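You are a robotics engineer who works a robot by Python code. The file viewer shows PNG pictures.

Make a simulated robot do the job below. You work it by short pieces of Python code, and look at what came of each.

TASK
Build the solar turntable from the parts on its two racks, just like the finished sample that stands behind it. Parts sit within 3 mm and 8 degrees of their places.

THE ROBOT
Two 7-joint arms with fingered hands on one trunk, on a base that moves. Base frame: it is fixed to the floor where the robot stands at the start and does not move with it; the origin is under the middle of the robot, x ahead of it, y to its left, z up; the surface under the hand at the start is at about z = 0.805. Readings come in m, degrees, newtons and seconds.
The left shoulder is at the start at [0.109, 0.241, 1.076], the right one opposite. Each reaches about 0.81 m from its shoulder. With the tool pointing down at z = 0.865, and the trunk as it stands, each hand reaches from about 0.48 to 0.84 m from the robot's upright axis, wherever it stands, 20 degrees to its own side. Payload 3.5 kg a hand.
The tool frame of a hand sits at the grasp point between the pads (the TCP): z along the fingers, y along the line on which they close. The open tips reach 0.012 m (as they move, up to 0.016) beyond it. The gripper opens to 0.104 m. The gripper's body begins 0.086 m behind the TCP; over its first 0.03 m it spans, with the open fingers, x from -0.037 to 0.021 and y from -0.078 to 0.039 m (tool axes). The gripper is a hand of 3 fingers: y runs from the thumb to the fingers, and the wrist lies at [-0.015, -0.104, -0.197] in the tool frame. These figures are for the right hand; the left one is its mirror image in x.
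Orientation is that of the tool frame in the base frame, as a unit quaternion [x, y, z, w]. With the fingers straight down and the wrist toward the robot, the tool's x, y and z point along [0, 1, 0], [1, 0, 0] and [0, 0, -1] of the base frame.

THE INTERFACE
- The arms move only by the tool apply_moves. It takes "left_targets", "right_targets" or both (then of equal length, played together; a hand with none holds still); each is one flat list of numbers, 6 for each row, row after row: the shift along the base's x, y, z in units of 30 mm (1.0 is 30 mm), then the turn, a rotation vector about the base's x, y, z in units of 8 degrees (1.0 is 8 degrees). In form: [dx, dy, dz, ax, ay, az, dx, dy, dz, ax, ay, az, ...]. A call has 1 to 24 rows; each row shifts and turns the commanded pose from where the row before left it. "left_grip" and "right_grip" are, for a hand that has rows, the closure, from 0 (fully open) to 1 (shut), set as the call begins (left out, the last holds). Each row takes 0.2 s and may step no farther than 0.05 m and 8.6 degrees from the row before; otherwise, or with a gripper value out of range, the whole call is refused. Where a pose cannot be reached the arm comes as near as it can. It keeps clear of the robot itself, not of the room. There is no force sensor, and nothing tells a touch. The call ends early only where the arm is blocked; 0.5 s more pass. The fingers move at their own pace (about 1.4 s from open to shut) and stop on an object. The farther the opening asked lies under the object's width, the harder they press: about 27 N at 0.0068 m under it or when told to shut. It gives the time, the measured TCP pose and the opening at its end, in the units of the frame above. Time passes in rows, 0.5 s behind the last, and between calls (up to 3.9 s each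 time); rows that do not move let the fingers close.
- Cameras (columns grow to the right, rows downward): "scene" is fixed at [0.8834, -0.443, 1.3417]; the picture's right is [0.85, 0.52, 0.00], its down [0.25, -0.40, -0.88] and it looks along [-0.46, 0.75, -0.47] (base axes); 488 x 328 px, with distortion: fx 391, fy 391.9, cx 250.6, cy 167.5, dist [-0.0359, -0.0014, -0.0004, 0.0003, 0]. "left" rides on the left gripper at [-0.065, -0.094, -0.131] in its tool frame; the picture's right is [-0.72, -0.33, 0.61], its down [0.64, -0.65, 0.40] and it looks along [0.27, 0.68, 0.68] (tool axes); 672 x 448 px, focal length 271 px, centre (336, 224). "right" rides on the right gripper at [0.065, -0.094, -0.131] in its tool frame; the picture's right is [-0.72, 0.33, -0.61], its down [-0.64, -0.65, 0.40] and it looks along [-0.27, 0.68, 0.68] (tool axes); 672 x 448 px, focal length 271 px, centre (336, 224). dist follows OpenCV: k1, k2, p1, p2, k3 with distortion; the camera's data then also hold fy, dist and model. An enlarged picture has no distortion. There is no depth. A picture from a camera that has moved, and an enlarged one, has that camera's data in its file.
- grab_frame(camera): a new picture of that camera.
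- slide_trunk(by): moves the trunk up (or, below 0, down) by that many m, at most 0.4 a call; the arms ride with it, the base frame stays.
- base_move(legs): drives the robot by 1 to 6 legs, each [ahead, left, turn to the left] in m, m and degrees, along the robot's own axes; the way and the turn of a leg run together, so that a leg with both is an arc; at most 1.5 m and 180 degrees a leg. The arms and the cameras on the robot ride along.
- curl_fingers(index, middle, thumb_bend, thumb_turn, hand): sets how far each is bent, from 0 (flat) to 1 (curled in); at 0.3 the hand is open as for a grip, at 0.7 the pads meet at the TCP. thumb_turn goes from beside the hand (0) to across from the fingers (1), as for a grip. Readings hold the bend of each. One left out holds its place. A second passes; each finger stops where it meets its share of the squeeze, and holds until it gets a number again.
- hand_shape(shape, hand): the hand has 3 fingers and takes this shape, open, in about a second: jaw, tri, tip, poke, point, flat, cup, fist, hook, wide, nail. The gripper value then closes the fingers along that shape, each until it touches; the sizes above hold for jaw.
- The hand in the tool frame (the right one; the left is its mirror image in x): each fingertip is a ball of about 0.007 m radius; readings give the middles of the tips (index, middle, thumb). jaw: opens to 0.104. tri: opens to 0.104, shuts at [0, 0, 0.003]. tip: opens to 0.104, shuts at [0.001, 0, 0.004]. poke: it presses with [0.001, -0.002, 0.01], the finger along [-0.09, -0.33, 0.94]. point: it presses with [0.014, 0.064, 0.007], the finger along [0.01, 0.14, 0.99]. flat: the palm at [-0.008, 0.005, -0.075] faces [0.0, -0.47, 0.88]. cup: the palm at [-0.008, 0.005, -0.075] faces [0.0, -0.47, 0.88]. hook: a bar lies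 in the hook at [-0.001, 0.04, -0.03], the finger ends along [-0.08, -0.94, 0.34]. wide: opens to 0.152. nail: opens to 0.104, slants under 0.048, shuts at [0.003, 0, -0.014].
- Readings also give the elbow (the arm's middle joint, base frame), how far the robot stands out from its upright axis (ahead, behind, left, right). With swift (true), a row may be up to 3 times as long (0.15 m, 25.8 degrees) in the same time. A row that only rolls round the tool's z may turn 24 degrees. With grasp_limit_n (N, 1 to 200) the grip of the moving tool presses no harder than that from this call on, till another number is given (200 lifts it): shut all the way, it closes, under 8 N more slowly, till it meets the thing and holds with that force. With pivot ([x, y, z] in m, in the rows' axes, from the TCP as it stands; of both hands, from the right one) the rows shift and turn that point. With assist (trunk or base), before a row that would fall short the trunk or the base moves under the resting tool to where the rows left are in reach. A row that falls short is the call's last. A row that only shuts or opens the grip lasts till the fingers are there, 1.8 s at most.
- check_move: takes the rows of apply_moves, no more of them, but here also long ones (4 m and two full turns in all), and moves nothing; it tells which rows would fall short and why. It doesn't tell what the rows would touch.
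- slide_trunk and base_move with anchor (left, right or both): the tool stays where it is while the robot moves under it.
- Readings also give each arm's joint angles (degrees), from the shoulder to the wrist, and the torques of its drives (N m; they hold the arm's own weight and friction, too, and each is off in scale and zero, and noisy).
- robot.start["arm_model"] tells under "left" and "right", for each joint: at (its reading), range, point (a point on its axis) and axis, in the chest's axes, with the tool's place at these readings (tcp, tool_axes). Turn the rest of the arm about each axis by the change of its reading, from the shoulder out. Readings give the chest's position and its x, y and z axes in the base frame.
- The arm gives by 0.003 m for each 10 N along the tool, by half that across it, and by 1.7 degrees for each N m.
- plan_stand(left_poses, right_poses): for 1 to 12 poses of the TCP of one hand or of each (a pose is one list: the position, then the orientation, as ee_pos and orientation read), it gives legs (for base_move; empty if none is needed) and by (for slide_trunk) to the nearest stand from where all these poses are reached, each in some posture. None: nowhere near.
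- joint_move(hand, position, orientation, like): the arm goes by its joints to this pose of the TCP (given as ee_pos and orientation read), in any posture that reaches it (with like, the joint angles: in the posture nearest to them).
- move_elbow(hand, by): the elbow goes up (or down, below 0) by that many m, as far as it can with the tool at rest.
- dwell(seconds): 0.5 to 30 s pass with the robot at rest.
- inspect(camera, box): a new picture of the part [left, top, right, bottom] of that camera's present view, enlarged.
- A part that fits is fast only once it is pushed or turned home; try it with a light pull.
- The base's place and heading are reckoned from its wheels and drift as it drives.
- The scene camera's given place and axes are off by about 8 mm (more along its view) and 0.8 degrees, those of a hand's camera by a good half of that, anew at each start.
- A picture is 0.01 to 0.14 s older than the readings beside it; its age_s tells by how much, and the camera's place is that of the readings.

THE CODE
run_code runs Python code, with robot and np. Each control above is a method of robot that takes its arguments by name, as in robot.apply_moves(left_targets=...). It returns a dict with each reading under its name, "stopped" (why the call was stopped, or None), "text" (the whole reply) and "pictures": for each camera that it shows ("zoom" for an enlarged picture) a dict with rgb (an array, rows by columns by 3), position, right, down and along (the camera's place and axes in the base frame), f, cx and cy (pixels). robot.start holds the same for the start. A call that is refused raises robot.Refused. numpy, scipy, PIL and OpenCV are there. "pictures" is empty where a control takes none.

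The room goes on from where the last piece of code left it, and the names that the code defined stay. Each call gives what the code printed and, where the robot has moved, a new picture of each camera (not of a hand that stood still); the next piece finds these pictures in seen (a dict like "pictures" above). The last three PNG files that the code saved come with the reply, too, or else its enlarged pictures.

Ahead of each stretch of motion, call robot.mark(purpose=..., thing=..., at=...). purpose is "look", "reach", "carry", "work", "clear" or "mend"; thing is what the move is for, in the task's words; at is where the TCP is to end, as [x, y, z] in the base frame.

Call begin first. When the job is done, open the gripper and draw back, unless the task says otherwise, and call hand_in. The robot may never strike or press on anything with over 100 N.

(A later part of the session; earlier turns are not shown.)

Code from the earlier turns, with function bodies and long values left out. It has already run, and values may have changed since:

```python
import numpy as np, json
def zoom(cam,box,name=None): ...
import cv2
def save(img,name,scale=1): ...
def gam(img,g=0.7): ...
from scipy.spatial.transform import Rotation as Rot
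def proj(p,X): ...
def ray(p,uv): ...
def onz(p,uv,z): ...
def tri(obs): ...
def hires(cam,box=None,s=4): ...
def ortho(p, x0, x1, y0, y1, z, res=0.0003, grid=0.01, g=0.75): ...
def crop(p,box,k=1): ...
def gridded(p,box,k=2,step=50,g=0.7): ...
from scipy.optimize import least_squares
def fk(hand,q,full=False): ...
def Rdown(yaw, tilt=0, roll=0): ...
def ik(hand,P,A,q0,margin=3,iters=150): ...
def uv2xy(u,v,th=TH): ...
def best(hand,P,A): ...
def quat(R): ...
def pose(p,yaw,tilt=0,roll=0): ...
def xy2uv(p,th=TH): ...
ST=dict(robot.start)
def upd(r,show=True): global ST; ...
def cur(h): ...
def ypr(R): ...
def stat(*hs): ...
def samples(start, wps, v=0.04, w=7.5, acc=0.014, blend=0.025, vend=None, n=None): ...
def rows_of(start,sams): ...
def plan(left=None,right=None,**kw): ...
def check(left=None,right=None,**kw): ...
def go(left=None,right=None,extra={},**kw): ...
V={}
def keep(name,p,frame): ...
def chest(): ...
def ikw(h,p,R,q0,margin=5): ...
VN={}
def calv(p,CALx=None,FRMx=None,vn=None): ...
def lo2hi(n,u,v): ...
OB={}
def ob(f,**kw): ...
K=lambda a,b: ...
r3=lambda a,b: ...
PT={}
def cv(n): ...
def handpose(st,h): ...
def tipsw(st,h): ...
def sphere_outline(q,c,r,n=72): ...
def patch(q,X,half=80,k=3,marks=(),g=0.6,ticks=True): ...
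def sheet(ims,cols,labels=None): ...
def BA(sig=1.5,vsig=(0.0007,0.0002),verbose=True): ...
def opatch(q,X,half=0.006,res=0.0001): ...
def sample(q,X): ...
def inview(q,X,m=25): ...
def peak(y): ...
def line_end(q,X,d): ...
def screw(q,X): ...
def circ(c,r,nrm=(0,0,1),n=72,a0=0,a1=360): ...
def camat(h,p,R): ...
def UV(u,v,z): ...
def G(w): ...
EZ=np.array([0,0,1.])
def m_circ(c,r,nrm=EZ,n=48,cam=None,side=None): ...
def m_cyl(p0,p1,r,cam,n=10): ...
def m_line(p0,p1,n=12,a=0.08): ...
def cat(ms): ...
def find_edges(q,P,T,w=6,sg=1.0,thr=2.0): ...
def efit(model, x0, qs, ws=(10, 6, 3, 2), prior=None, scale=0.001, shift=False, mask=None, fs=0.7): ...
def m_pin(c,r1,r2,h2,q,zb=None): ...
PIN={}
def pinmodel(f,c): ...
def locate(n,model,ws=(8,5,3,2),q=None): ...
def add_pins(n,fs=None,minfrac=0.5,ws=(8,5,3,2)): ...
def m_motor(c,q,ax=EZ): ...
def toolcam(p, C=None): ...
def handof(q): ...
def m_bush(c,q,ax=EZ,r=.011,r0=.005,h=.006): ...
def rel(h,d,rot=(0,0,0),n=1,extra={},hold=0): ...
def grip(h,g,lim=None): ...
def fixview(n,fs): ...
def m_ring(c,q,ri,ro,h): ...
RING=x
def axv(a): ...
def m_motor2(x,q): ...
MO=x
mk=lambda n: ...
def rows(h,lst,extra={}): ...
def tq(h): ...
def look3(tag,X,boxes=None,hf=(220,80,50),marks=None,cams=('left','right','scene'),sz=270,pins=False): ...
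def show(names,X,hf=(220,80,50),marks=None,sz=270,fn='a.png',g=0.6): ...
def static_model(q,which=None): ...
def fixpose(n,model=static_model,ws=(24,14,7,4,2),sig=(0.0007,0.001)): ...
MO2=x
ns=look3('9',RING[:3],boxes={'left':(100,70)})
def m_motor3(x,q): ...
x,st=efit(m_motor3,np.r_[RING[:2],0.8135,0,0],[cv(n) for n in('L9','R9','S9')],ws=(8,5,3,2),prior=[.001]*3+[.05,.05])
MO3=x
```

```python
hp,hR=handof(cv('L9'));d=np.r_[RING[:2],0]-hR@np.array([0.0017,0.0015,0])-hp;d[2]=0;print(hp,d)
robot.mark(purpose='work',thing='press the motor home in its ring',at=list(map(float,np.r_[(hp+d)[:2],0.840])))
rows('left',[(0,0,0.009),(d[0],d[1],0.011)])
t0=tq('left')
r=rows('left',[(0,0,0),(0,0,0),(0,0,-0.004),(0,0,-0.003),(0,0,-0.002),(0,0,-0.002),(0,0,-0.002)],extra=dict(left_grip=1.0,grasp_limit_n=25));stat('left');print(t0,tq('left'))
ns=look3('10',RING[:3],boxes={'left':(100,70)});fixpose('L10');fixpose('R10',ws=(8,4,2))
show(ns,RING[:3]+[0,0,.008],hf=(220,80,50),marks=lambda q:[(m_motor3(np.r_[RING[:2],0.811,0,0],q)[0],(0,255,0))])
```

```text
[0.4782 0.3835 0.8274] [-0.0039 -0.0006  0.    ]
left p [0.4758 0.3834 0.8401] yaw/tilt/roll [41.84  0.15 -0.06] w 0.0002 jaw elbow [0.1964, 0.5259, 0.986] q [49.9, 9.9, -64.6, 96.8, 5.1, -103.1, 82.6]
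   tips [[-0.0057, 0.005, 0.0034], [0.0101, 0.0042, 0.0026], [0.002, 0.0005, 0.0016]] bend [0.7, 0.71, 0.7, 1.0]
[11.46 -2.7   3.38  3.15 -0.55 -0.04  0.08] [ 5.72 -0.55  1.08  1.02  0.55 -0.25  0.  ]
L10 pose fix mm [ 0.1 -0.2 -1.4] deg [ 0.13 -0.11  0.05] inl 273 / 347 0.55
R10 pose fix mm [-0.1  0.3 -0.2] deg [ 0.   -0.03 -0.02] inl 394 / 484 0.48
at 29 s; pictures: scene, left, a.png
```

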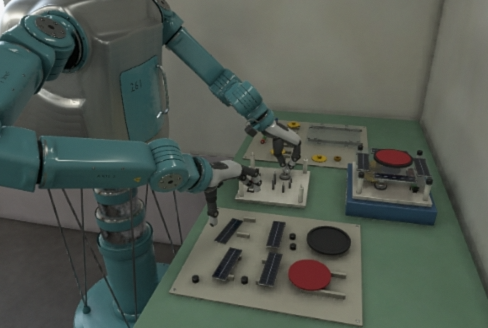

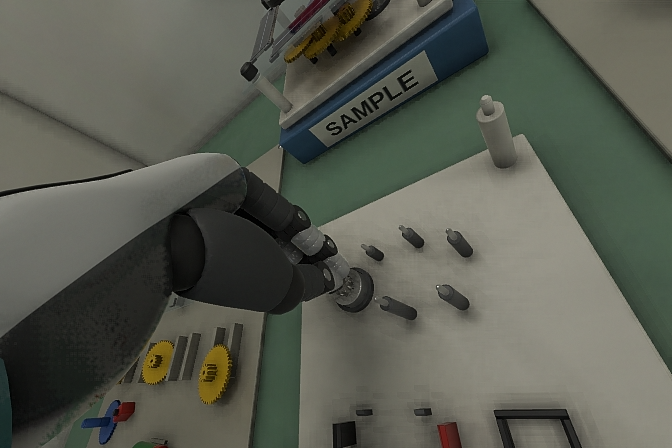

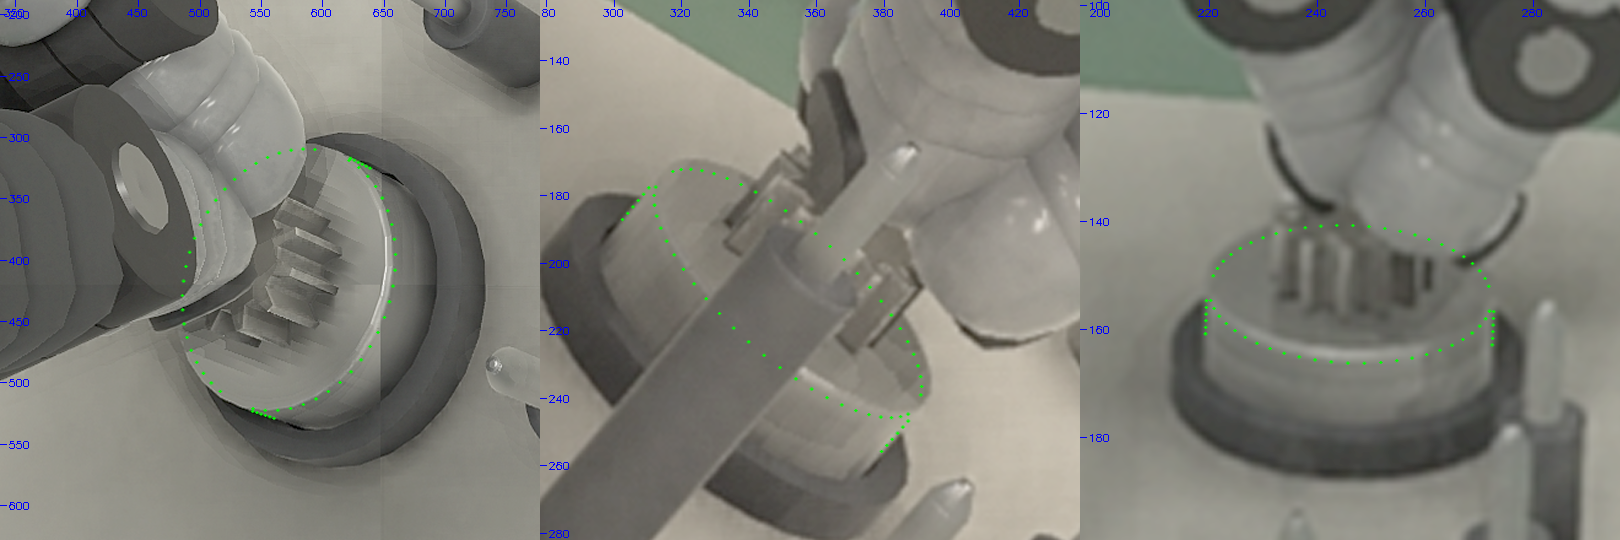

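```python
x,st=efit(m_motor3,np.r_[RING[:2],0.8117,0,0],[cv(n) for n in('L10','R10','S10')],ws=(6,4,3,2),prior=[.001]*3+[.02,.02]);print(x,st,x[:3]-RING[:3])
# sample
q=cv('S0');sr=onz(q,(1326.5,514),0.815+0.045)
caps=[tri([(cv('L3'),(1082,660)),(cv('R3'),(1503,190))])[0]];print(caps)
for zz in (0.855,0.86):
    sr=onz(q,(1326.5,514),zz)
    def mm(x,q):
        c=np.r_[x[:2],zz];cam=q['position']
        return cat([m_circ(c,.015,n=60,cam=cam,side='near'),m_circ(c-EZ*.004,.015,n=60,cam=cam,side='near'),m_circ(c,.0122,n=40,cam=cam,side='near'),m_circ(c+EZ*(x[2]+.0097),.0118,EZ,60,cam,'near')])
    x,st=efit(mm,np.r_[sr[:2],-0.003],[q],ws=(5,3,2));print(zz,x,st)
save(patch(q,(1328,510),50,6,[(mm(x,q)[0],(0,255,0))]),'b.png')
```

```text
[ 0.4744  0.3852  0.8119 -0.0123 -0.028 ] [(37, 62, 0.37), (41, 62, 0.63), (40, 62, 0.57)] [ 0.0001  0.0001 -0.0031]
[array([0.639 , 0.486 , 0.9055])]
0.855 [ 0.7246  0.3986 -0.0027] [(103, 110, 0.3)]
0.86 [ 0.7262  0.39   -0.0028] [(102, 110, 0.36)]
at 29 s; pictures: b.png
```

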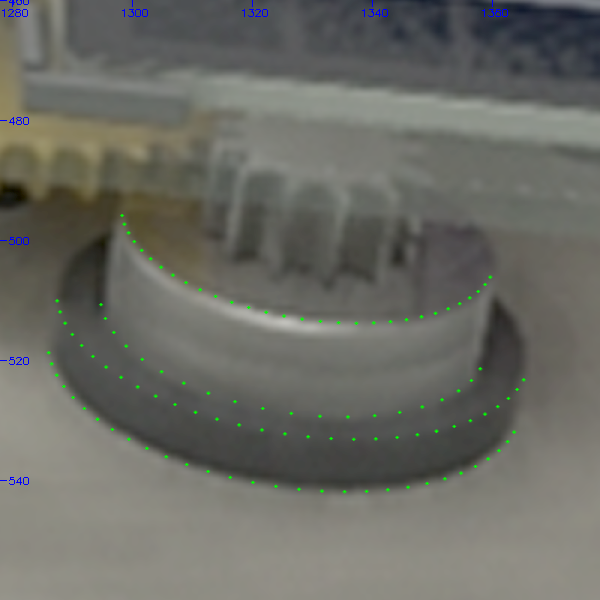

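```python
keep('L10b',hires('left',[300,370,620,448],6),1);VN['L10b']=VN['L10']
def plate_frame():
    P=np.array([PT[f] for f in('P1','P2','P3','P4')]);c=P.mean(0);d=(P[1]-P[0])+(P[2]-P[3]);e=(P[0]-P[3])+(P[1]-P[2]);a=0.5*(np.degrees(np.arctan2(d[1],d[0]))+np.degrees(np.arctan2(e[1],e[0]))-90);return c,a
PC,PA=plate_frame();print(PC,PA,[np.linalg.norm(PT[a]-PT[b]) for a,b in(('P1','P2'),('P2','P3'),('P3','P4'),('P4','P1'))])
def PL(a,b,z): return np.r_[PC[:2]+uv2xy(a,b,PA),z]
def toPL(p): return np.r_[uv2xy(p[0]-PC[0],p[1]-PC[1],-PA),p[2]]
def orthoP(q,org,ang,a0,a1,b0,b1,z,res=0.0001,grid=0.005,g=0.7):
    xs=np.arange(a1,a0,-res);ys=np.arange(b1,b0,-res);A,B=np.meshgrid(xs,ys,indexing='ij');c,s_=np.cos(np.radians(ang)),np.sin(np.radians(ang))
    X=np.stack([org[0]+A*c-B*s_,org[1]+A*s_+B*c,0*A+z],-1);im=gam(sample(q,X).clip(0,255),g).copy()
    for x in np.arange(np.ceil(a0/grid)*grid,a1,grid):
        r=int(round((a1-x)/res));cv2.putText(im,'%.0f'%(x*1000),(2,r+4),0,0.35,(0,0,255),1)
        for y in np.arange(np.ceil(b0/grid)*grid,b1,grid): cv2.circle(im,(int(round((b1-y)/res)),r),1,(255,0,255),-1)
    for y in np.arange(np.ceil(b0/grid)*grid,b1,grid): cv2.putText(im,'%.0f'%(y*1000),(int(round((b1-y)/res))-10,12),0,0.35,(0,0,255),1)
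    return im
ims=[orthoP(cv(n),PC,PA,-0.078,-0.035,-0.065,0.075,z,res=0.00012) for n,z in(('L0',0.811),('L0',0.819),('L10b',0.819))]
save(np.vstack(ims),'a.png')
save(sheet([patch(cv('R4'),PL(-0.055,0.025,0.815),130,3),patch(cv('R3'),PL(-0.055,-0.0,0.815),200,2)],2),'b.png')
```

```text
[0.4658 0.3426 0.8519] 20.40960505980331 [np.float64(0.14816767156783495), np.float64(0.14809141444931218), np.float64(0.14830992315723945), np.float64(0.14824291261164235)]
at 29 s; pictures: a.png, b.png
```

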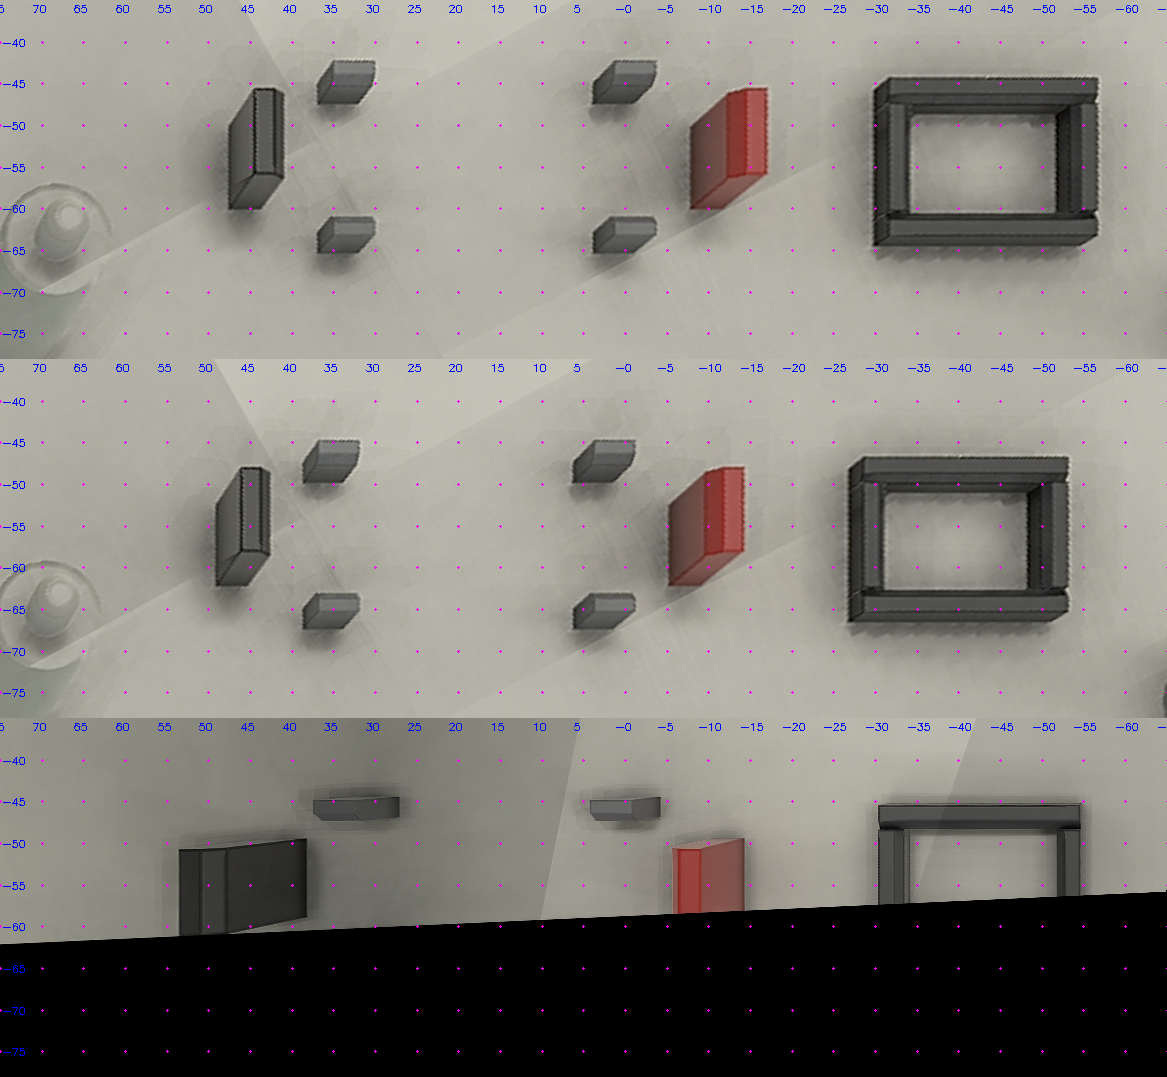

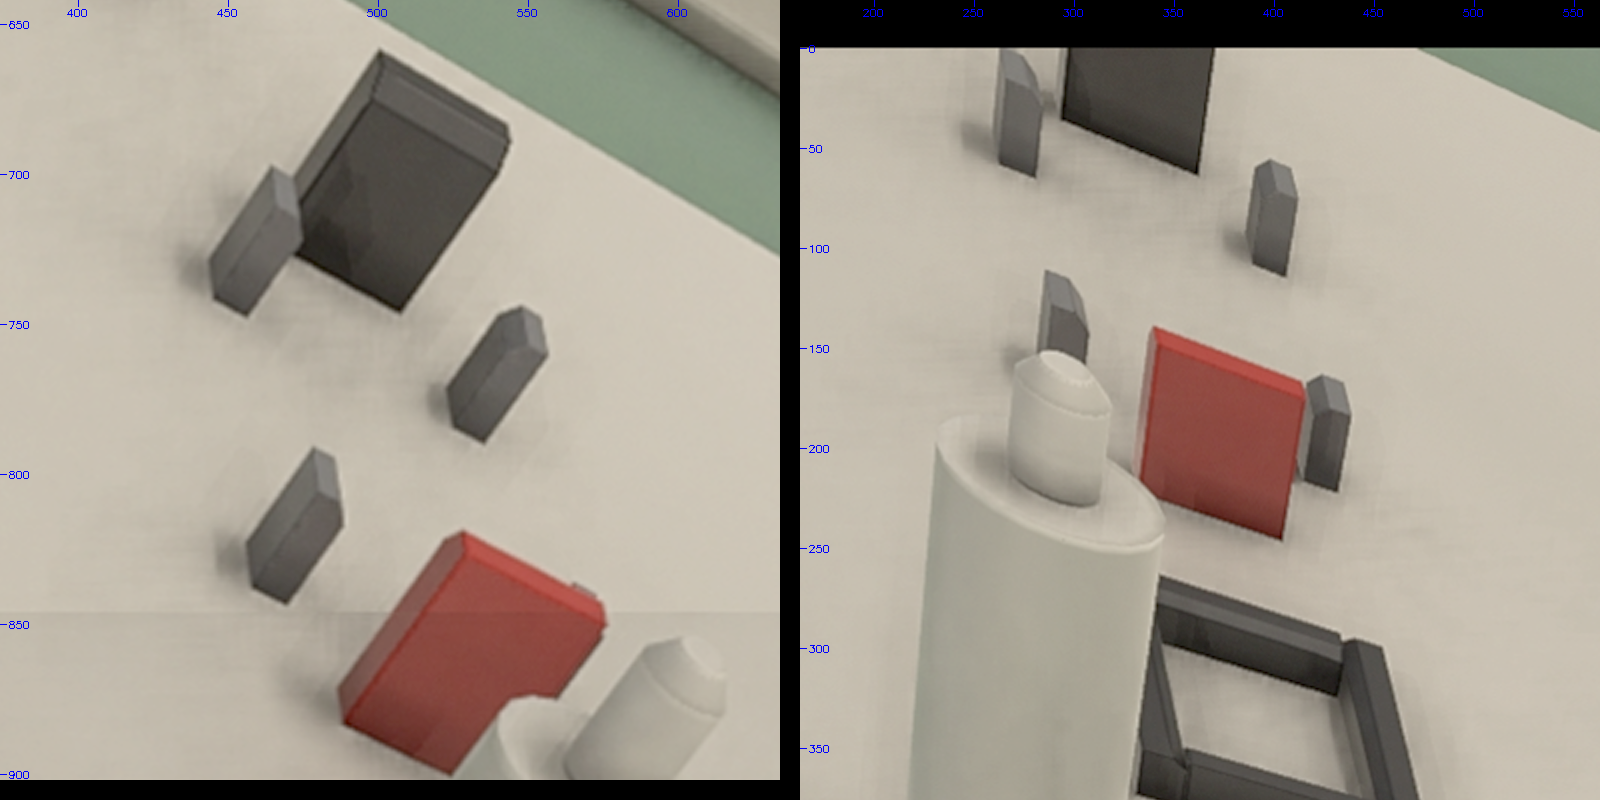

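```python
def Rz(a): return Rot.from_euler('z',a,degrees=True).as_matrix()
def m_box(c,R,size,q,n=8,only=None):
    # c = centre of bottom face; visible edges
    sx,sy,sz=size;cam=R.T@(q['position']-c);lo=np.array([-sx/2,-sy/2,0]);hi=np.array([sx/2,sy/2,sz]);ms=[]
    vis=lambda ax,s_:(cam[ax]>hi[ax]) if s_ else (cam[ax]<lo[ax])
    for ax in range(3):
        o=[i for i in range(3) if i!=ax]
        for s1 in(0,1):
            for s2 in(0,1):
                p0=np.zeros(3);p0[o[0]]=(lo,hi)[s1][o[0]];p0[o[1]]=(lo,hi)[s2][o[1]];p1=p0.copy();p0[ax]=lo[ax];p1[ax]=hi[ax]
                key=(ax,s1,s2)
                if (only is None and (vis(o[0],s1) or vis(o[1],s2))) or (only is not None and key in only): ms.append(m_line(c+R@p0,c+R@p1,n))
    return cat(ms)
def visedges(c,R,size,q):
    sx,sy,sz=size;cam=R.T@(q['position']-c);lo=np.array([-sx/2,-sy/2,0]);hi=np.array([sx/2,sy/2,sz]);vis=lambda ax,s_:(cam[ax]>hi[ax]) if s_ else (cam[ax]<lo[ax]);out=[]
    for ax in range(3):
        o=[i for i in range(3) if i!=ax]
        out+=[(ax,s1,s2) for s1 in(0,1) for s2 in(0,1) if vis(o[0],s1) or vis(o[1],s2)]
    return out
RP=Rz(PA);ZB=0.811
def box(c,R,size,q,c0,R0,size0,n=8): return m_box(c,R,size,q,n,visedges(c0,R0,size0,q))
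def m_hold(x,q):
    a,b,gap,t,h,ca,cb,ch=x;ms=[]
    for sg in(1,-1):
        ms.append(box(PL(a,b+sg*(gap+t)/2,ZB),RP,(.010,t,h),q,PL(-.055,.018+sg*.0275,ZB),RP,(.01,.003,.014)))
        for s2 in(1,-1): ms.append(box(PL(a+s2*ca,b+sg*cb,ZB),RP,(.0024,.005,ch),q,PL(-.055+s2*.009,.018+sg*.0165,ZB),RP,(.0024,.005,.009),4))
    return cat(ms)
x,st=efit(m_hold,[-.055,.0183,.0523,.003,.013,.0089,.0165,.008],[cv(n) for n in('L0','R3','R4','S0','L10b')],ws=(6,4,3,2));print(x,st);HOLD=x
def m_sock(x,q):
    a,b,ia,ib,t,h=x;c=PL(a,b,ZB);ms=[box(c,RP,(ia+2*t,ib+2*t,h),q,PL(-.055,-.042,ZB),RP,(.019,.025,.005))]
    cs=[c+RP@np.array([sa*ia/2,sb*ib/2,h-.001]) for sa,sb in((1,1),(1,-1),(-1,-1),(-1,1))]
    return cat(ms+[m_line(cs[i],cs[(i+1)%4]) for i in range(4)])
x,st=efit(m_sock,[-.055,-.0425,.013,.019,.003,.005],[cv(n) for n in('L0','R3','S0','L10b')],ws=(6,4,3,2));print(x,st);SOCK=x
# battery
e0=tri([(cv('S0'),(613,253)),(cv('R4'),(345,245))]);print(e0)
def m_bat(x,q):
    c=x[:3];ax=Rz(x[3]*1000)@np.array([1.,0,0]);r,Lh=x[4],x[5]/2;cam=q['position']
    return cat([m_cyl(c-ax*Lh,c+ax*Lh,r,cam,20),m_circ(c-ax*Lh,r-.0002,ax,30,cam,'far'),m_circ(c+ax*Lh,r-.0002,ax,30,cam,'far')])
x,st=efit(m_bat,np.r_[e0[0]+Rz(109)@[.026,0,0],.109,.0072,.05],[cv(n) for n in('L0','R4','S0')],ws=(10,6,4,2));print(x,st);BAT=x
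s0=tri([(cv('S0'),(703.5,160.5)),(cv('R4'),(447,148))]);print(s0)
save(sheet([patch(cv(n),BAT[:3],hf,200/hf,[(m_bat(BAT,cv(n))[0],(255,0,0))]) for n,hf in(('L0',130),('R4',80),('S0',50))]+[patch(cv(n),s0[0],hf,200/hf) for n,hf in(('L0',60),('R4',60),('S0',30))]+[patch(cv(n),PL(-.055,0,ZB),hf,200/hf,[(m_hold(HOLD,cv(n))[0],(255,0,0)),(m_sock(SOCK,cv(n))[0],(255,0,0))]) for n,hf in(('L0',200),('S0',80))],4),'a.png')
```

```text
[-0.0551  0.018   0.0516  0.0036  0.0137  0.009   0.0165  0.0087] [(247, 288, 0.56), (154, 288, 0.43), (180, 288, 0.43), (239, 288, 0.53), (127, 288, 0.65)]
[-0.0551 -0.0421  0.013   0.0188  0.003   0.0051] [(119, 120, 0.54), (84, 120, 0.57), (92, 120, 0.46), (72, 120, 0.42)]
(array([0.3037, 0.5548, 0.8135]), array([0.0021, 0.0021]))
[0.2956 0.5819 0.811  0.1085 0.0071 0.0539] [(60, 70, 0.6), (53, 70, 0.42), (53, 70, 0.51)]
(array([0.2948, 0.6737, 0.8242]), array([0.0028, 0.0028]))
at 29 s; pictures: a.png
```

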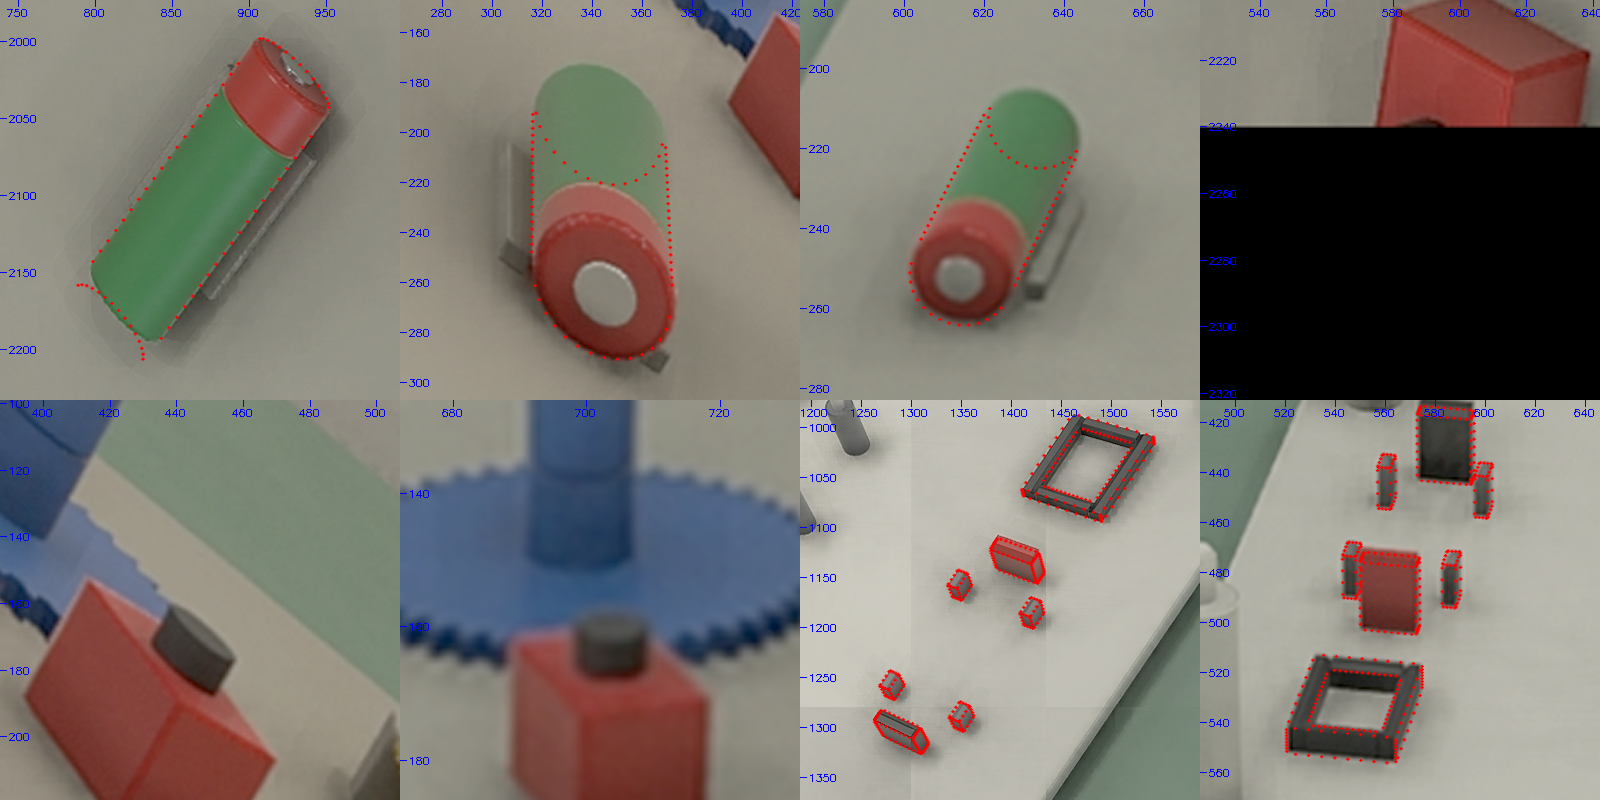

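```python
def m_bat(x,q,r=.0071,L=None):
    c=x[:3];ax=Rz(x[3]*1000)@np.array([np.cos(x[4]),0,np.sin(x[4])]);Lh=(L or x[5])/2;cam=q['position'];ms=[m_cyl(c-ax*Lh,c+ax*Lh,r,cam,20)]
    for sg in(1,-1):
        e=c+sg*ax*Lh;facing=(cam-c0_)@ax0_*sg>0.025
        ms.append(m_circ(e,r-.0002,ax,30,cam,'far' if facing else 'near'))
    return cat(ms)
c0_=BAT[:3];ax0_=Rz(108.5)[:,0]
x,st=efit(m_bat,[0.2962,0.5803,0.811,.1085,0,.05],[cv(n) for n in('L0','R4','S0')],ws=(8,6,4,2));print(x,st);BAT=x
Rb=Rdown(18.5);p0,R0=cur('left')
wp=[(np.r_[p0[:2],0.895],R0),(np.r_[BAT[:2],0.895],Rb),(np.r_[BAT[:2],0.862],Rb)]
check(wp)
robot.mark(purpose='reach',thing='the battery',at=[float(BAT[0]),float(BAT[1]),0.817])
r=go(wp)
r=upd(robot.hand_shape(shape='tip',hand='left'));stat('left')
keep('L11',hires('left',[260,200,480,448],6),1);keep('R11',hires('right',[190,0,340,210],6),1);keep('S11',hires('scene',[230,110,311,205],6),1)
fixpose('R11',ws=(8,4,2))
x,st=efit(m_motor3,np.r_[RING[:2],0.8117,0,0],[cv(n) for n in('R11','S11')],ws=(6,4,3,2),prior=[.0005]*2+[.001,.02,.02]);print(x,st,x[:3]-RING[:3])
save(sheet([patch(cv('L11'),BAT[:3],600,.6,[(m_bat(BAT,cv('L11'))[0],(255,0,0))]),patch(cv('R11'),BAT[:3]+[0,0,.02],220,1.6)],2),'a.png')
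```

```text
[0.2964 0.5795 0.811  0.1085 0.0011 0.049 ] [(69, 70, 0.52), (62, 70, 0.33), (64, 70, 0.46)]
11 rows: every row is in reach
left fingertips at the last pose, as now bent (base frame): [[0.302, 0.575, 0.852], [0.296, 0.59, 0.853], [0.295, 0.582, 0.855]]
left 11 rows; err mm [-0.3 -0.2 -7. ] deg [-0.05  0.32  0.14] w 0.0002 elbow [-0.0394, 0.7123, 1.1023]
left p [0.2963 0.5794 0.8553] yaw/tilt/roll [18.64 -0.32  0.05] w 0.0917 tip elbow [-0.0386, 0.7133, 1.0994] q [26.6, 73.2, -48.4, 136.1, 24.7, -65.3, 66.9]
   tips [[-0.0009, 0.054, 0.0038], [0.0087, -0.0042, -0.0454], [-0.0002, -0.0521, 0.0023]] bend [0.34, 0.92, 0.34, 0.98]
R11 pose fix mm [0.4 1.5 1. ] deg [-0.06  0.05 -0.02] inl 510 / 592 0.43
[ 0.4744  0.3852  0.8119 -0.0118  0.0146] [(49, 62, 0.42), (49, 62, 0.47)] [ 0.0001  0.0001 -0.003 ]
at 34 s; pictures: scene, left, a.png
```

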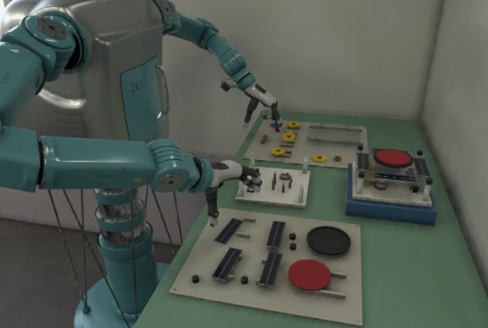

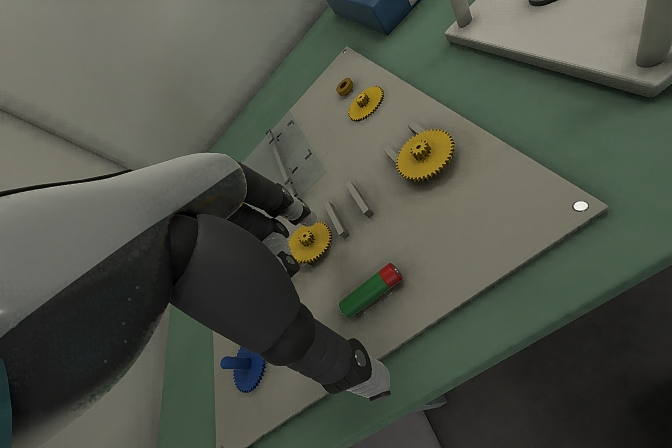

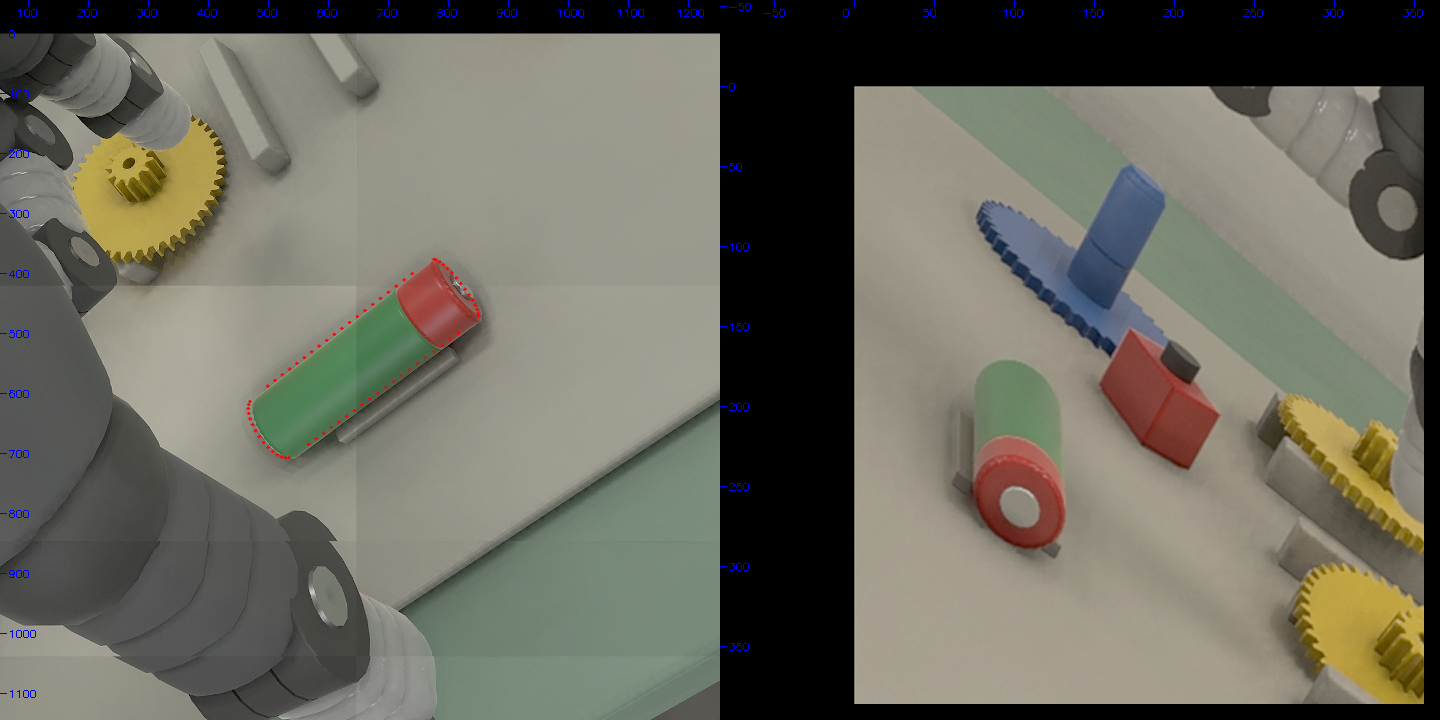

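```python
keep('L11w',hires('left',[200,30,620,420],5),1)
def landmarks(n):
    q=cv(n);o=[]
    if inview(q,PT['bush'],60):
        x,st=locate(n,lambda x,q:m_bush(PT['bush'],q,EZ,.011,.0054,.006),ws=(18,10,5,3,2));OB['bush'][n]=proj(q,PT['bush'])+x;o.append(('bush',x.round(1),st))
    for f in('LS1','LS4','RS1','RS2','RS3','RS4'):
        if inview(q,PT[f],40):
            x,st=locate(n,lambda x,q:m_circ(PT[f]-EZ*.0005,.00345,n=36),ws=(14,8,4,2));o.append((f,x.round(1),st))
            if st[0]>24: OB[f][n]=proj(q,PT[f])+x
    return o
print(landmarks('L11w'))
rp=BA(sig=1.5,vsig=(0.001,0.0008),verbose=False);VN['L11']=VN['L11w'];print(VN['L11']*1000)
x,st=efit(lambda x,q:m_bat(x,q,L=.049),BAT[:5],[cv(n) for n in('L11','R11','S11','L0')],ws=(8,6,4,2));print(x,st);BAT[:5]=x
CMD={h:cur(h) for h in('left','right')}
def _adv(h,flat):
    p,R=CMD[h]
    for r_ in np.array(flat).reshape(-1,6): p=p+r_[:3]*.03;R=Rot.from_rotvec(np.radians(r_[3:]*8)).as_matrix()@R
    CMD[h]=(p,R)
def am(**a):
    r=upd(robot.apply_moves(**a))
    for h in('left','right'):
        if h+'_targets' in a:
            if r.get('stopped') or 'out of reach' in r['text']: CMD[h]=cur(h);print('resync',h,[l for l in r['text'].split('\n') if 'reach' in l or 'block' in l])
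            else:_adv(h,a[h+'_targets'])
    return r
def sync(h,al=0.5):
    p,R=CMD[h];pm,Rm_=cur(h);CMD[h]=(p+al*(pm-p),Rot.from_rotvec(al*Rot.from_matrix(Rm_@R.T).as_rotvec()).as_matrix()@R)
def plan(left=None,right=None,**kw):
    d={h:w_ for h,w_ in(('left',left),('right',right)) if w_ is not None}
    n=max(len(samples(CMD[h],w_,**kw)) for h,w_ in d.items())
    return {h+'_targets':rows_of(CMD[h],samples(CMD[h],w_,n=n,**kw)) for h,w_ in d.items()},n
def go(left=None,right=None,extra={},free=True,**kw):
    a,n=plan(left,right,**kw); assert n<=24,n
    r=am(**a,**extra)
    for h,w_ in(('left',left),('right',right)):
        if w_ is not None:
            p,R=cur(h);print(h,n,'rows; err mm',((p-w_[-1][0])*1000).round(1),'deg',np.degrees(Rot.from_matrix(R@w_[-1][1].T).as_rotvec()).round(2),'w',ST[h+'_width'],'elbow uv',xy2uv(ST[h+'_elbow']).round(3),'tq',ST[h+'_joint torques'][:4])
            if free: sync(h,0.4)
    return r
def rows(h,lst,extra={}):
    out=[]
    for d in lst:
        d=list(d)+[0]*(6-len(d));out+=[d[0]/.03,d[1]/.03,d[2]/.03,d[3]/8,d[4]/8,d[5]/8]
    return am(**{h+'_targets':[float(x) for x in out]},**extra)
pg=np.r_[BAT[:2],0.8178]-Rb@np.array([-0.0005,0.0005,0])
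r=go([(pg,Rb)],extra=dict(left_grip=G(0.034)),acc=0.006,vend=0.004);stat('left')
ns=look3('12',BAT[:3],boxes={'left':(70,60)});show(ns,BAT[:3],hf=(350,100,70),marks=lambda q:[(m_bat(BAT,q,L=.049)[0],(0,255,0))])
```

```text
[('bush', array([5.6, 3.6]), (78, 79, 0.29)), ('LS1', array([-5.5,  2.6]), (15, 36, 0.46)), ('LS4', array([1.9, 1.1]), (21, 36, 0.63))]
[ 0.2131 -0.5038  0.17    0.3139  0.4261  0.9271]
[ 0.2966  0.5796  0.8113  0.1084 -0.0003] [(50, 70, 0.59), (36, 70, 0.68), (66, 70, 0.57), (45, 70, 0.54)]
left 5 rows; err mm [-1.2  0.1  0.2] deg [ 0.12 -0.23  0.21] w 0.0335 elbow uv [0.193 0.68  1.083] tq [5.24, 7.26, 4.05, 2.84]
left p [0.2948 0.58   0.818 ] yaw/tilt/roll [18.71  0.25  0.04] w 0.0335 tip elbow [-0.039, 0.7053, 1.0827] q [22.6, 70.0, -50.5, 131.3, 17.5, -61.4, 68.0]
   tips [[-0.0017, 0.0204, 0.0035], [0.0093, -0.0051, -0.048], [-0.0004, -0.0242, 0.0023]] bend [0.6, 0.93, 0.56, 1.0]
at 41 s; pictures: scene, left, a.png
```

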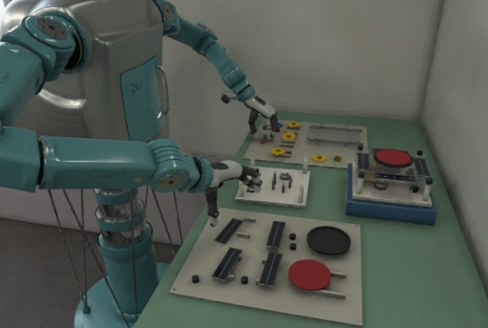

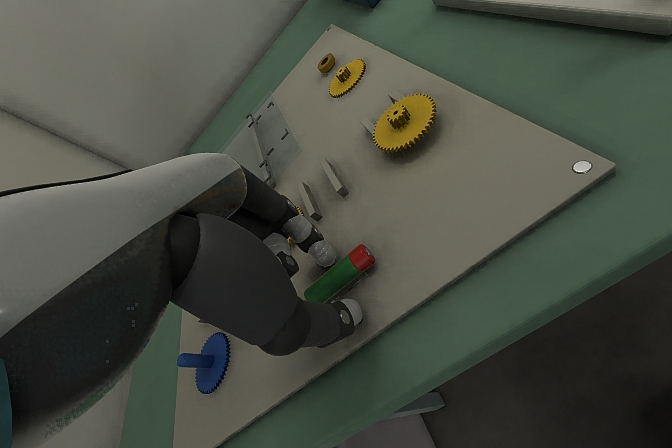

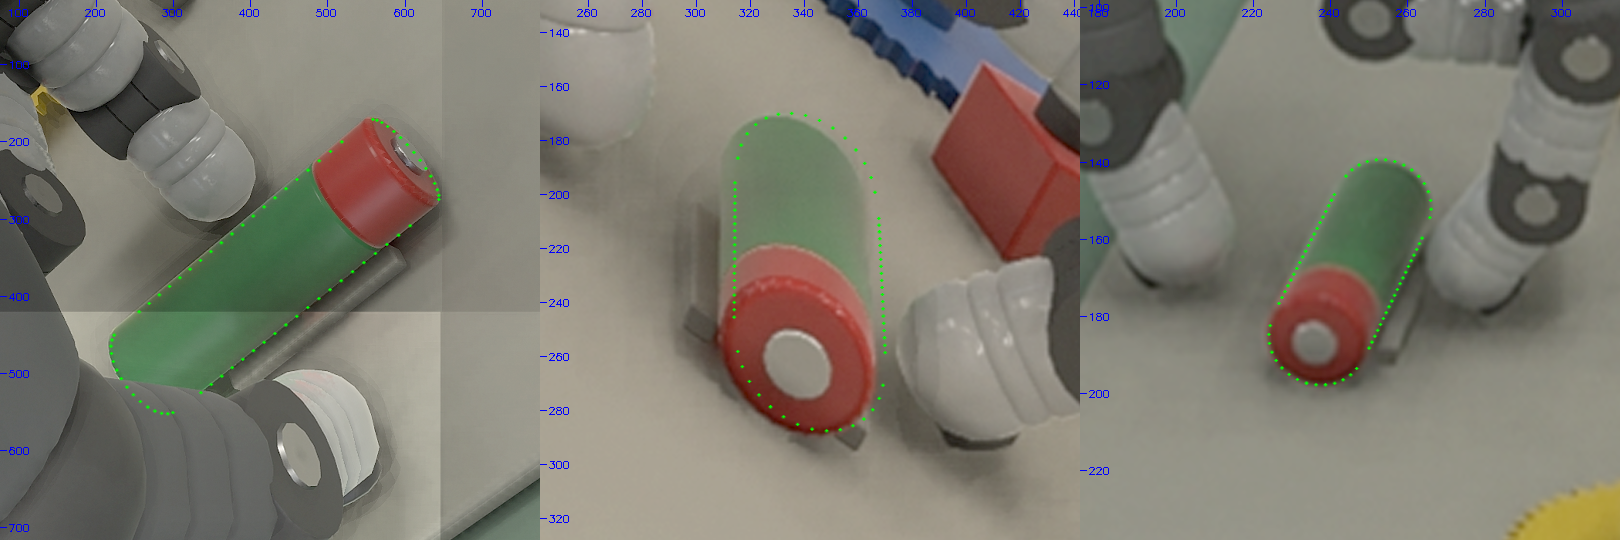

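```python
d=Rb@np.array([0,0.003,0])
r=rows('left',[d,(0,0,0),(0,0,0)],extra=dict(left_grip=1.0,grasp_limit_n=12));stat('left')
ns=look3('13',BAT[:3],boxes={'left':(70,60)});show(ns,BAT[:3],hf=(350,100,70),marks=lambda q:[(m_bat(BAT,q,L=.049)[0],(0,255,0))])
```

```text
left p [0.298  0.581  0.8185] yaw/tilt/roll [18.71  0.25  0.04] w 0.0055 tip elbow [-0.0346, 0.704, 1.083] q [23.0, 69.8, -50.4, 130.9, 18.0, -61.3, 67.5]
   tips [[-0.0011, 0.0128, 0.0046], [0.0098, -0.0041, -0.0472], [-0.0002, -0.0137, 0.0038]] bend [0.64, 0.93, 0.67, 1.0]
at 42 s; pictures: scene, left, a.png
```

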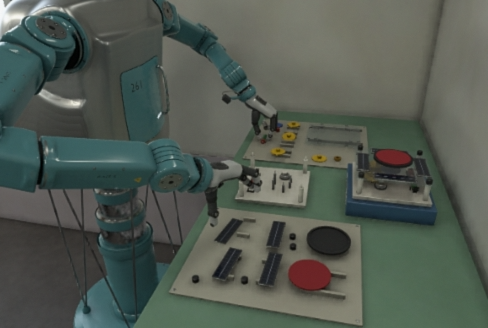

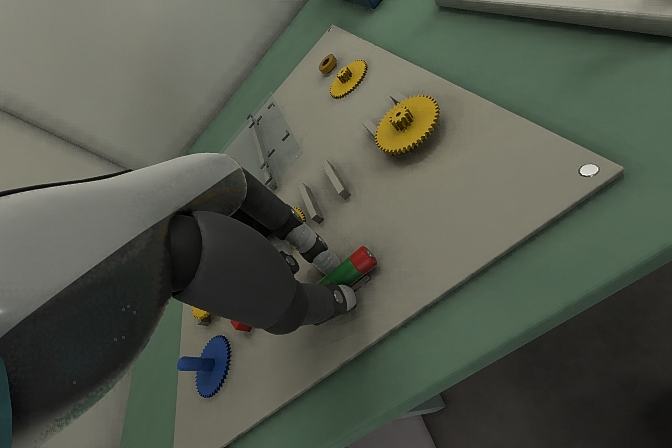

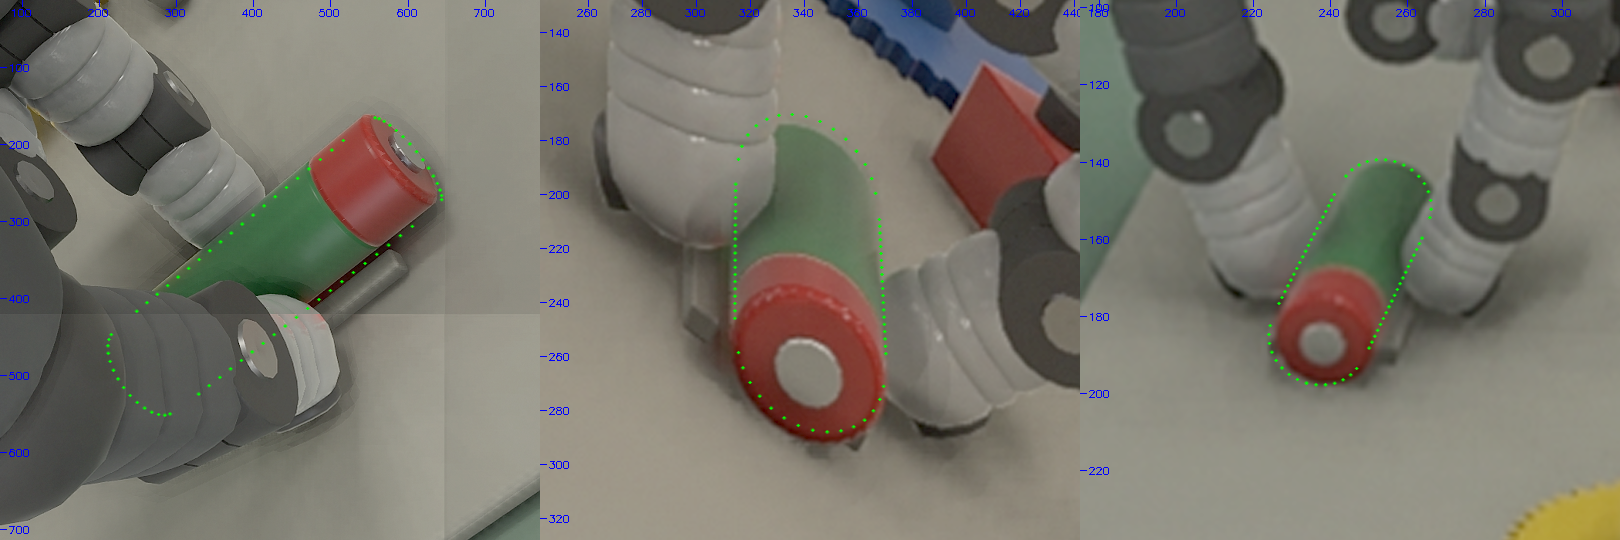

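```python
Rp=Rdown(PA);inh=np.array([0,0.0,0.0072])
seat=PL(HOLD[0],HOLD[1],ZB+0.0072);ph=seat+[0,0,0.019]-Rp@inh;p0,R0=CMD['left']
robot.mark(purpose='carry',thing='the battery to its holder',at=list(map(float,seat-Rp@inh)))
r=go([(np.r_[p0[:2],0.895],R0),(np.r_[ph[:2],0.895],Rp),(ph,Rp)],acc=0.01,vend=0.006,blend=0.03);stat('left')
ns=look3('14',seat,boxes={'left':(130,110),'right':(75,70)})
keep('L14',hires('left',[270,110,560,400],6),1)
def static_model(q,which=None):
    ms=[pinmodel(f,PT[f])(None,q) for f in (which or PIN) if inview(q,PT[f],-60)]
    if which is None:
        if inview(q,RING[:3],-60): ms.append(m_circ(RING[:3]-EZ*.004,.015,n=36,cam=q['position'],side='near'))
        ms+=[m_sock(SOCK,q)]
    return cat(ms)
fixpose('L14');fixpose('R14',ws=(8,4,2))
hp,hR=handof(cv('L14'));print(hp,ypr(hR));c0_=hp+hR@inh;ax0_=RP[:,1]
x,st=efit(lambda x,q:m_bat(x,q,L=.049),np.r_[c0_,(PA+90)/1000,0],[cv(n) for n in ns],ws=(14,8,4,2));print(x,st,toPL(x[:3]),x[3]*1000-90-PA,np.degrees(x[4]));B2=x
show(ns,seat+[0,0,.012],hf=(350,170,80),marks=lambda q:[(m_bat(B2,q,L=.049)[0],(0,255,0)),(m_hold(HOLD,q)[0],(255,0,0))])
```

```text
left 14 rows; err mm [-1.4  0.2  1.3] deg [-0.22 -0.12 -0.05] w 0.0083 elbow uv [0.33  0.463 0.968] tq [8.77, -2.3, 3.09, 3.45]
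left p [0.4065 0.3405 0.8457] yaw/tilt/roll [20.36  0.04 -0.25] w 0.0083 tip elbow [0.1613, 0.5449, 0.9678] q [44.5, 16.7, -69.4, 116.5, 5.6, -101.3, 72.3]
   tips [[-0.0006, 0.0094, 0.0039], [0.0091, -0.0021, -0.0587], [-0.0018, -0.0131, 0.0036]] bend [0.67, 1.0, 0.66, 1.0]
L14 pose fix mm [-0.3 -0.1 -0.2] deg [-0.04 -0.04 -0.04] inl 420 / 498 0.51
R14 pose fix mm [0.4 1.4 1.1] deg [-0.05  0.08 -0.02] inl 464 / 530 0.43
[0.4064 0.3396 0.8454] [20.4156  0.1138 -0.1411]
[ 0.407   0.3392  0.8381  0.1087 -0.0028] [(28, 70, 0.57), (46, 70, 0.66), (25, 70, 0.64)] [-0.0563  0.0174  0.8381] -1.7165386247705214 -0.16207024779700546
at 46 s; pictures: scene, left, a.png
```

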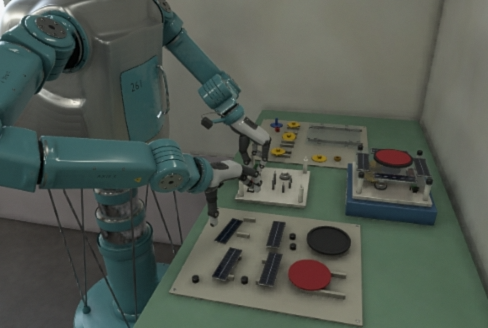

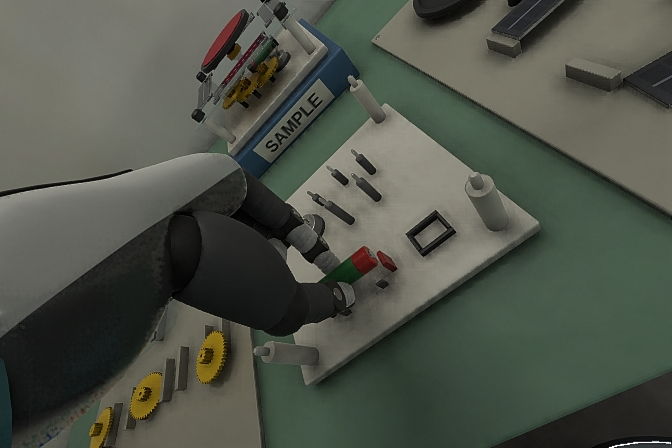

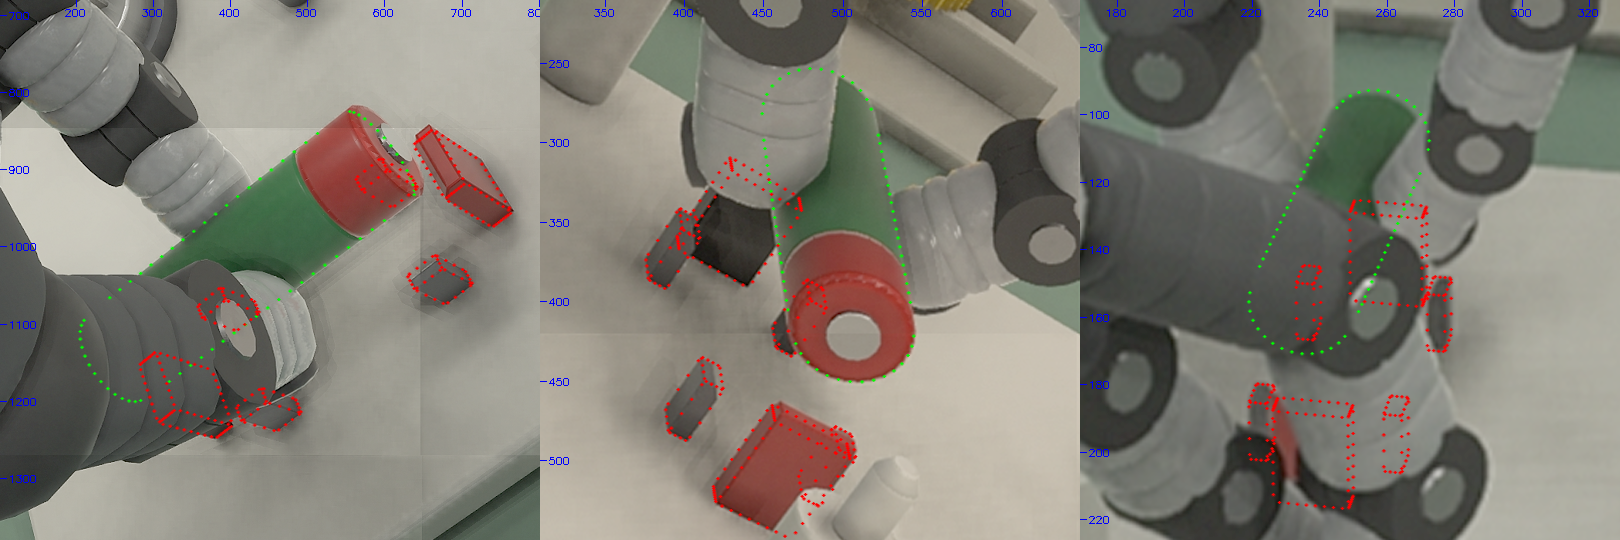

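```python
keep('Ls14',hires('left',[185,0,365,170],6),1);VN['Ls14']=VN['L14']
d=RP@np.array([0.0012,0.0014,0]);t0=tq('left')
r=rows('left',[(d[0],d[1],-0.003,0,0,1.7),(0,0,-0.004),(0,0,-0.004),(0,0,-0.004),(0,0,-0.003),(0,0,-0.002)]);stat('left');print(t0,tq('left'))
ns=look3('15',seat,boxes={'left':(110,110),'right':(75,70)},cams=('left','right'))
fixpose('L15');fixpose('R15',ws=(8,4,2))
hp,hR=handof(cv('L15'));print(hp,ypr(hR));c0_=hp+hR@inh
x,st=efit(lambda x,q:m_bat(x,q,L=.049),np.r_[c0_,(PA+90)/1000,0],[cv(n) for n in ns],ws=(14,8,4,2),prior=[.002]*3+[.003,.05]);print(x,st,toPL(x[:3]),x[3]*1000-90-PA,np.degrees(x[4]));B2=x
show(ns,seat,hf=(300,150,80),marks=lambda q:[(m_bat(B2,q,L=.049)[0],(0,255,0))],sz=350)
save(gam(V['Ls14']['rgb'],0.6),'b.png')
```

```text
left p [0.4078 0.3429 0.8304] yaw/tilt/roll [21.92  0.25  0.03] w 0.0082 tip elbow [0.1545, 0.5461, 0.9634] q [43.1, 16.7, -70.0, 114.1, 3.5, -99.4, 73.5]
   tips [[-0.0006, 0.0094, 0.0039], [0.0091, -0.0021, -0.0587], [0.0, -0.0128, 0.003]] bend [0.67, 1.0, 0.66, 1.0]
[ 8.77 -2.3   3.09  3.45 -0.54  0.23  0.1 ] [ 6.29 -1.31  1.03  0.93  0.3   0.49  0.01]
L15 pose fix mm [-1.1  2.1  0.5] deg [-0.03 -0.04 -0.07] inl 259 / 311 0.51
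R15 pose fix mm [ 0.2  0.4 -0.8] deg [ 0.01  0.06 -0.11] inl 441 / 513 0.44
[0.4074 0.3426 0.8297] [21.8792  0.3251 -0.1729]
[ 0.4086  0.3427  0.8216  0.1109 -0.0272] [(15, 70, 0.62), (18, 70, 0.47)] [-0.0536  0.02    0.8216] 0.5051515144142655 -1.5586512440637823
at 47 s; pictures: scene, left, b.png
```

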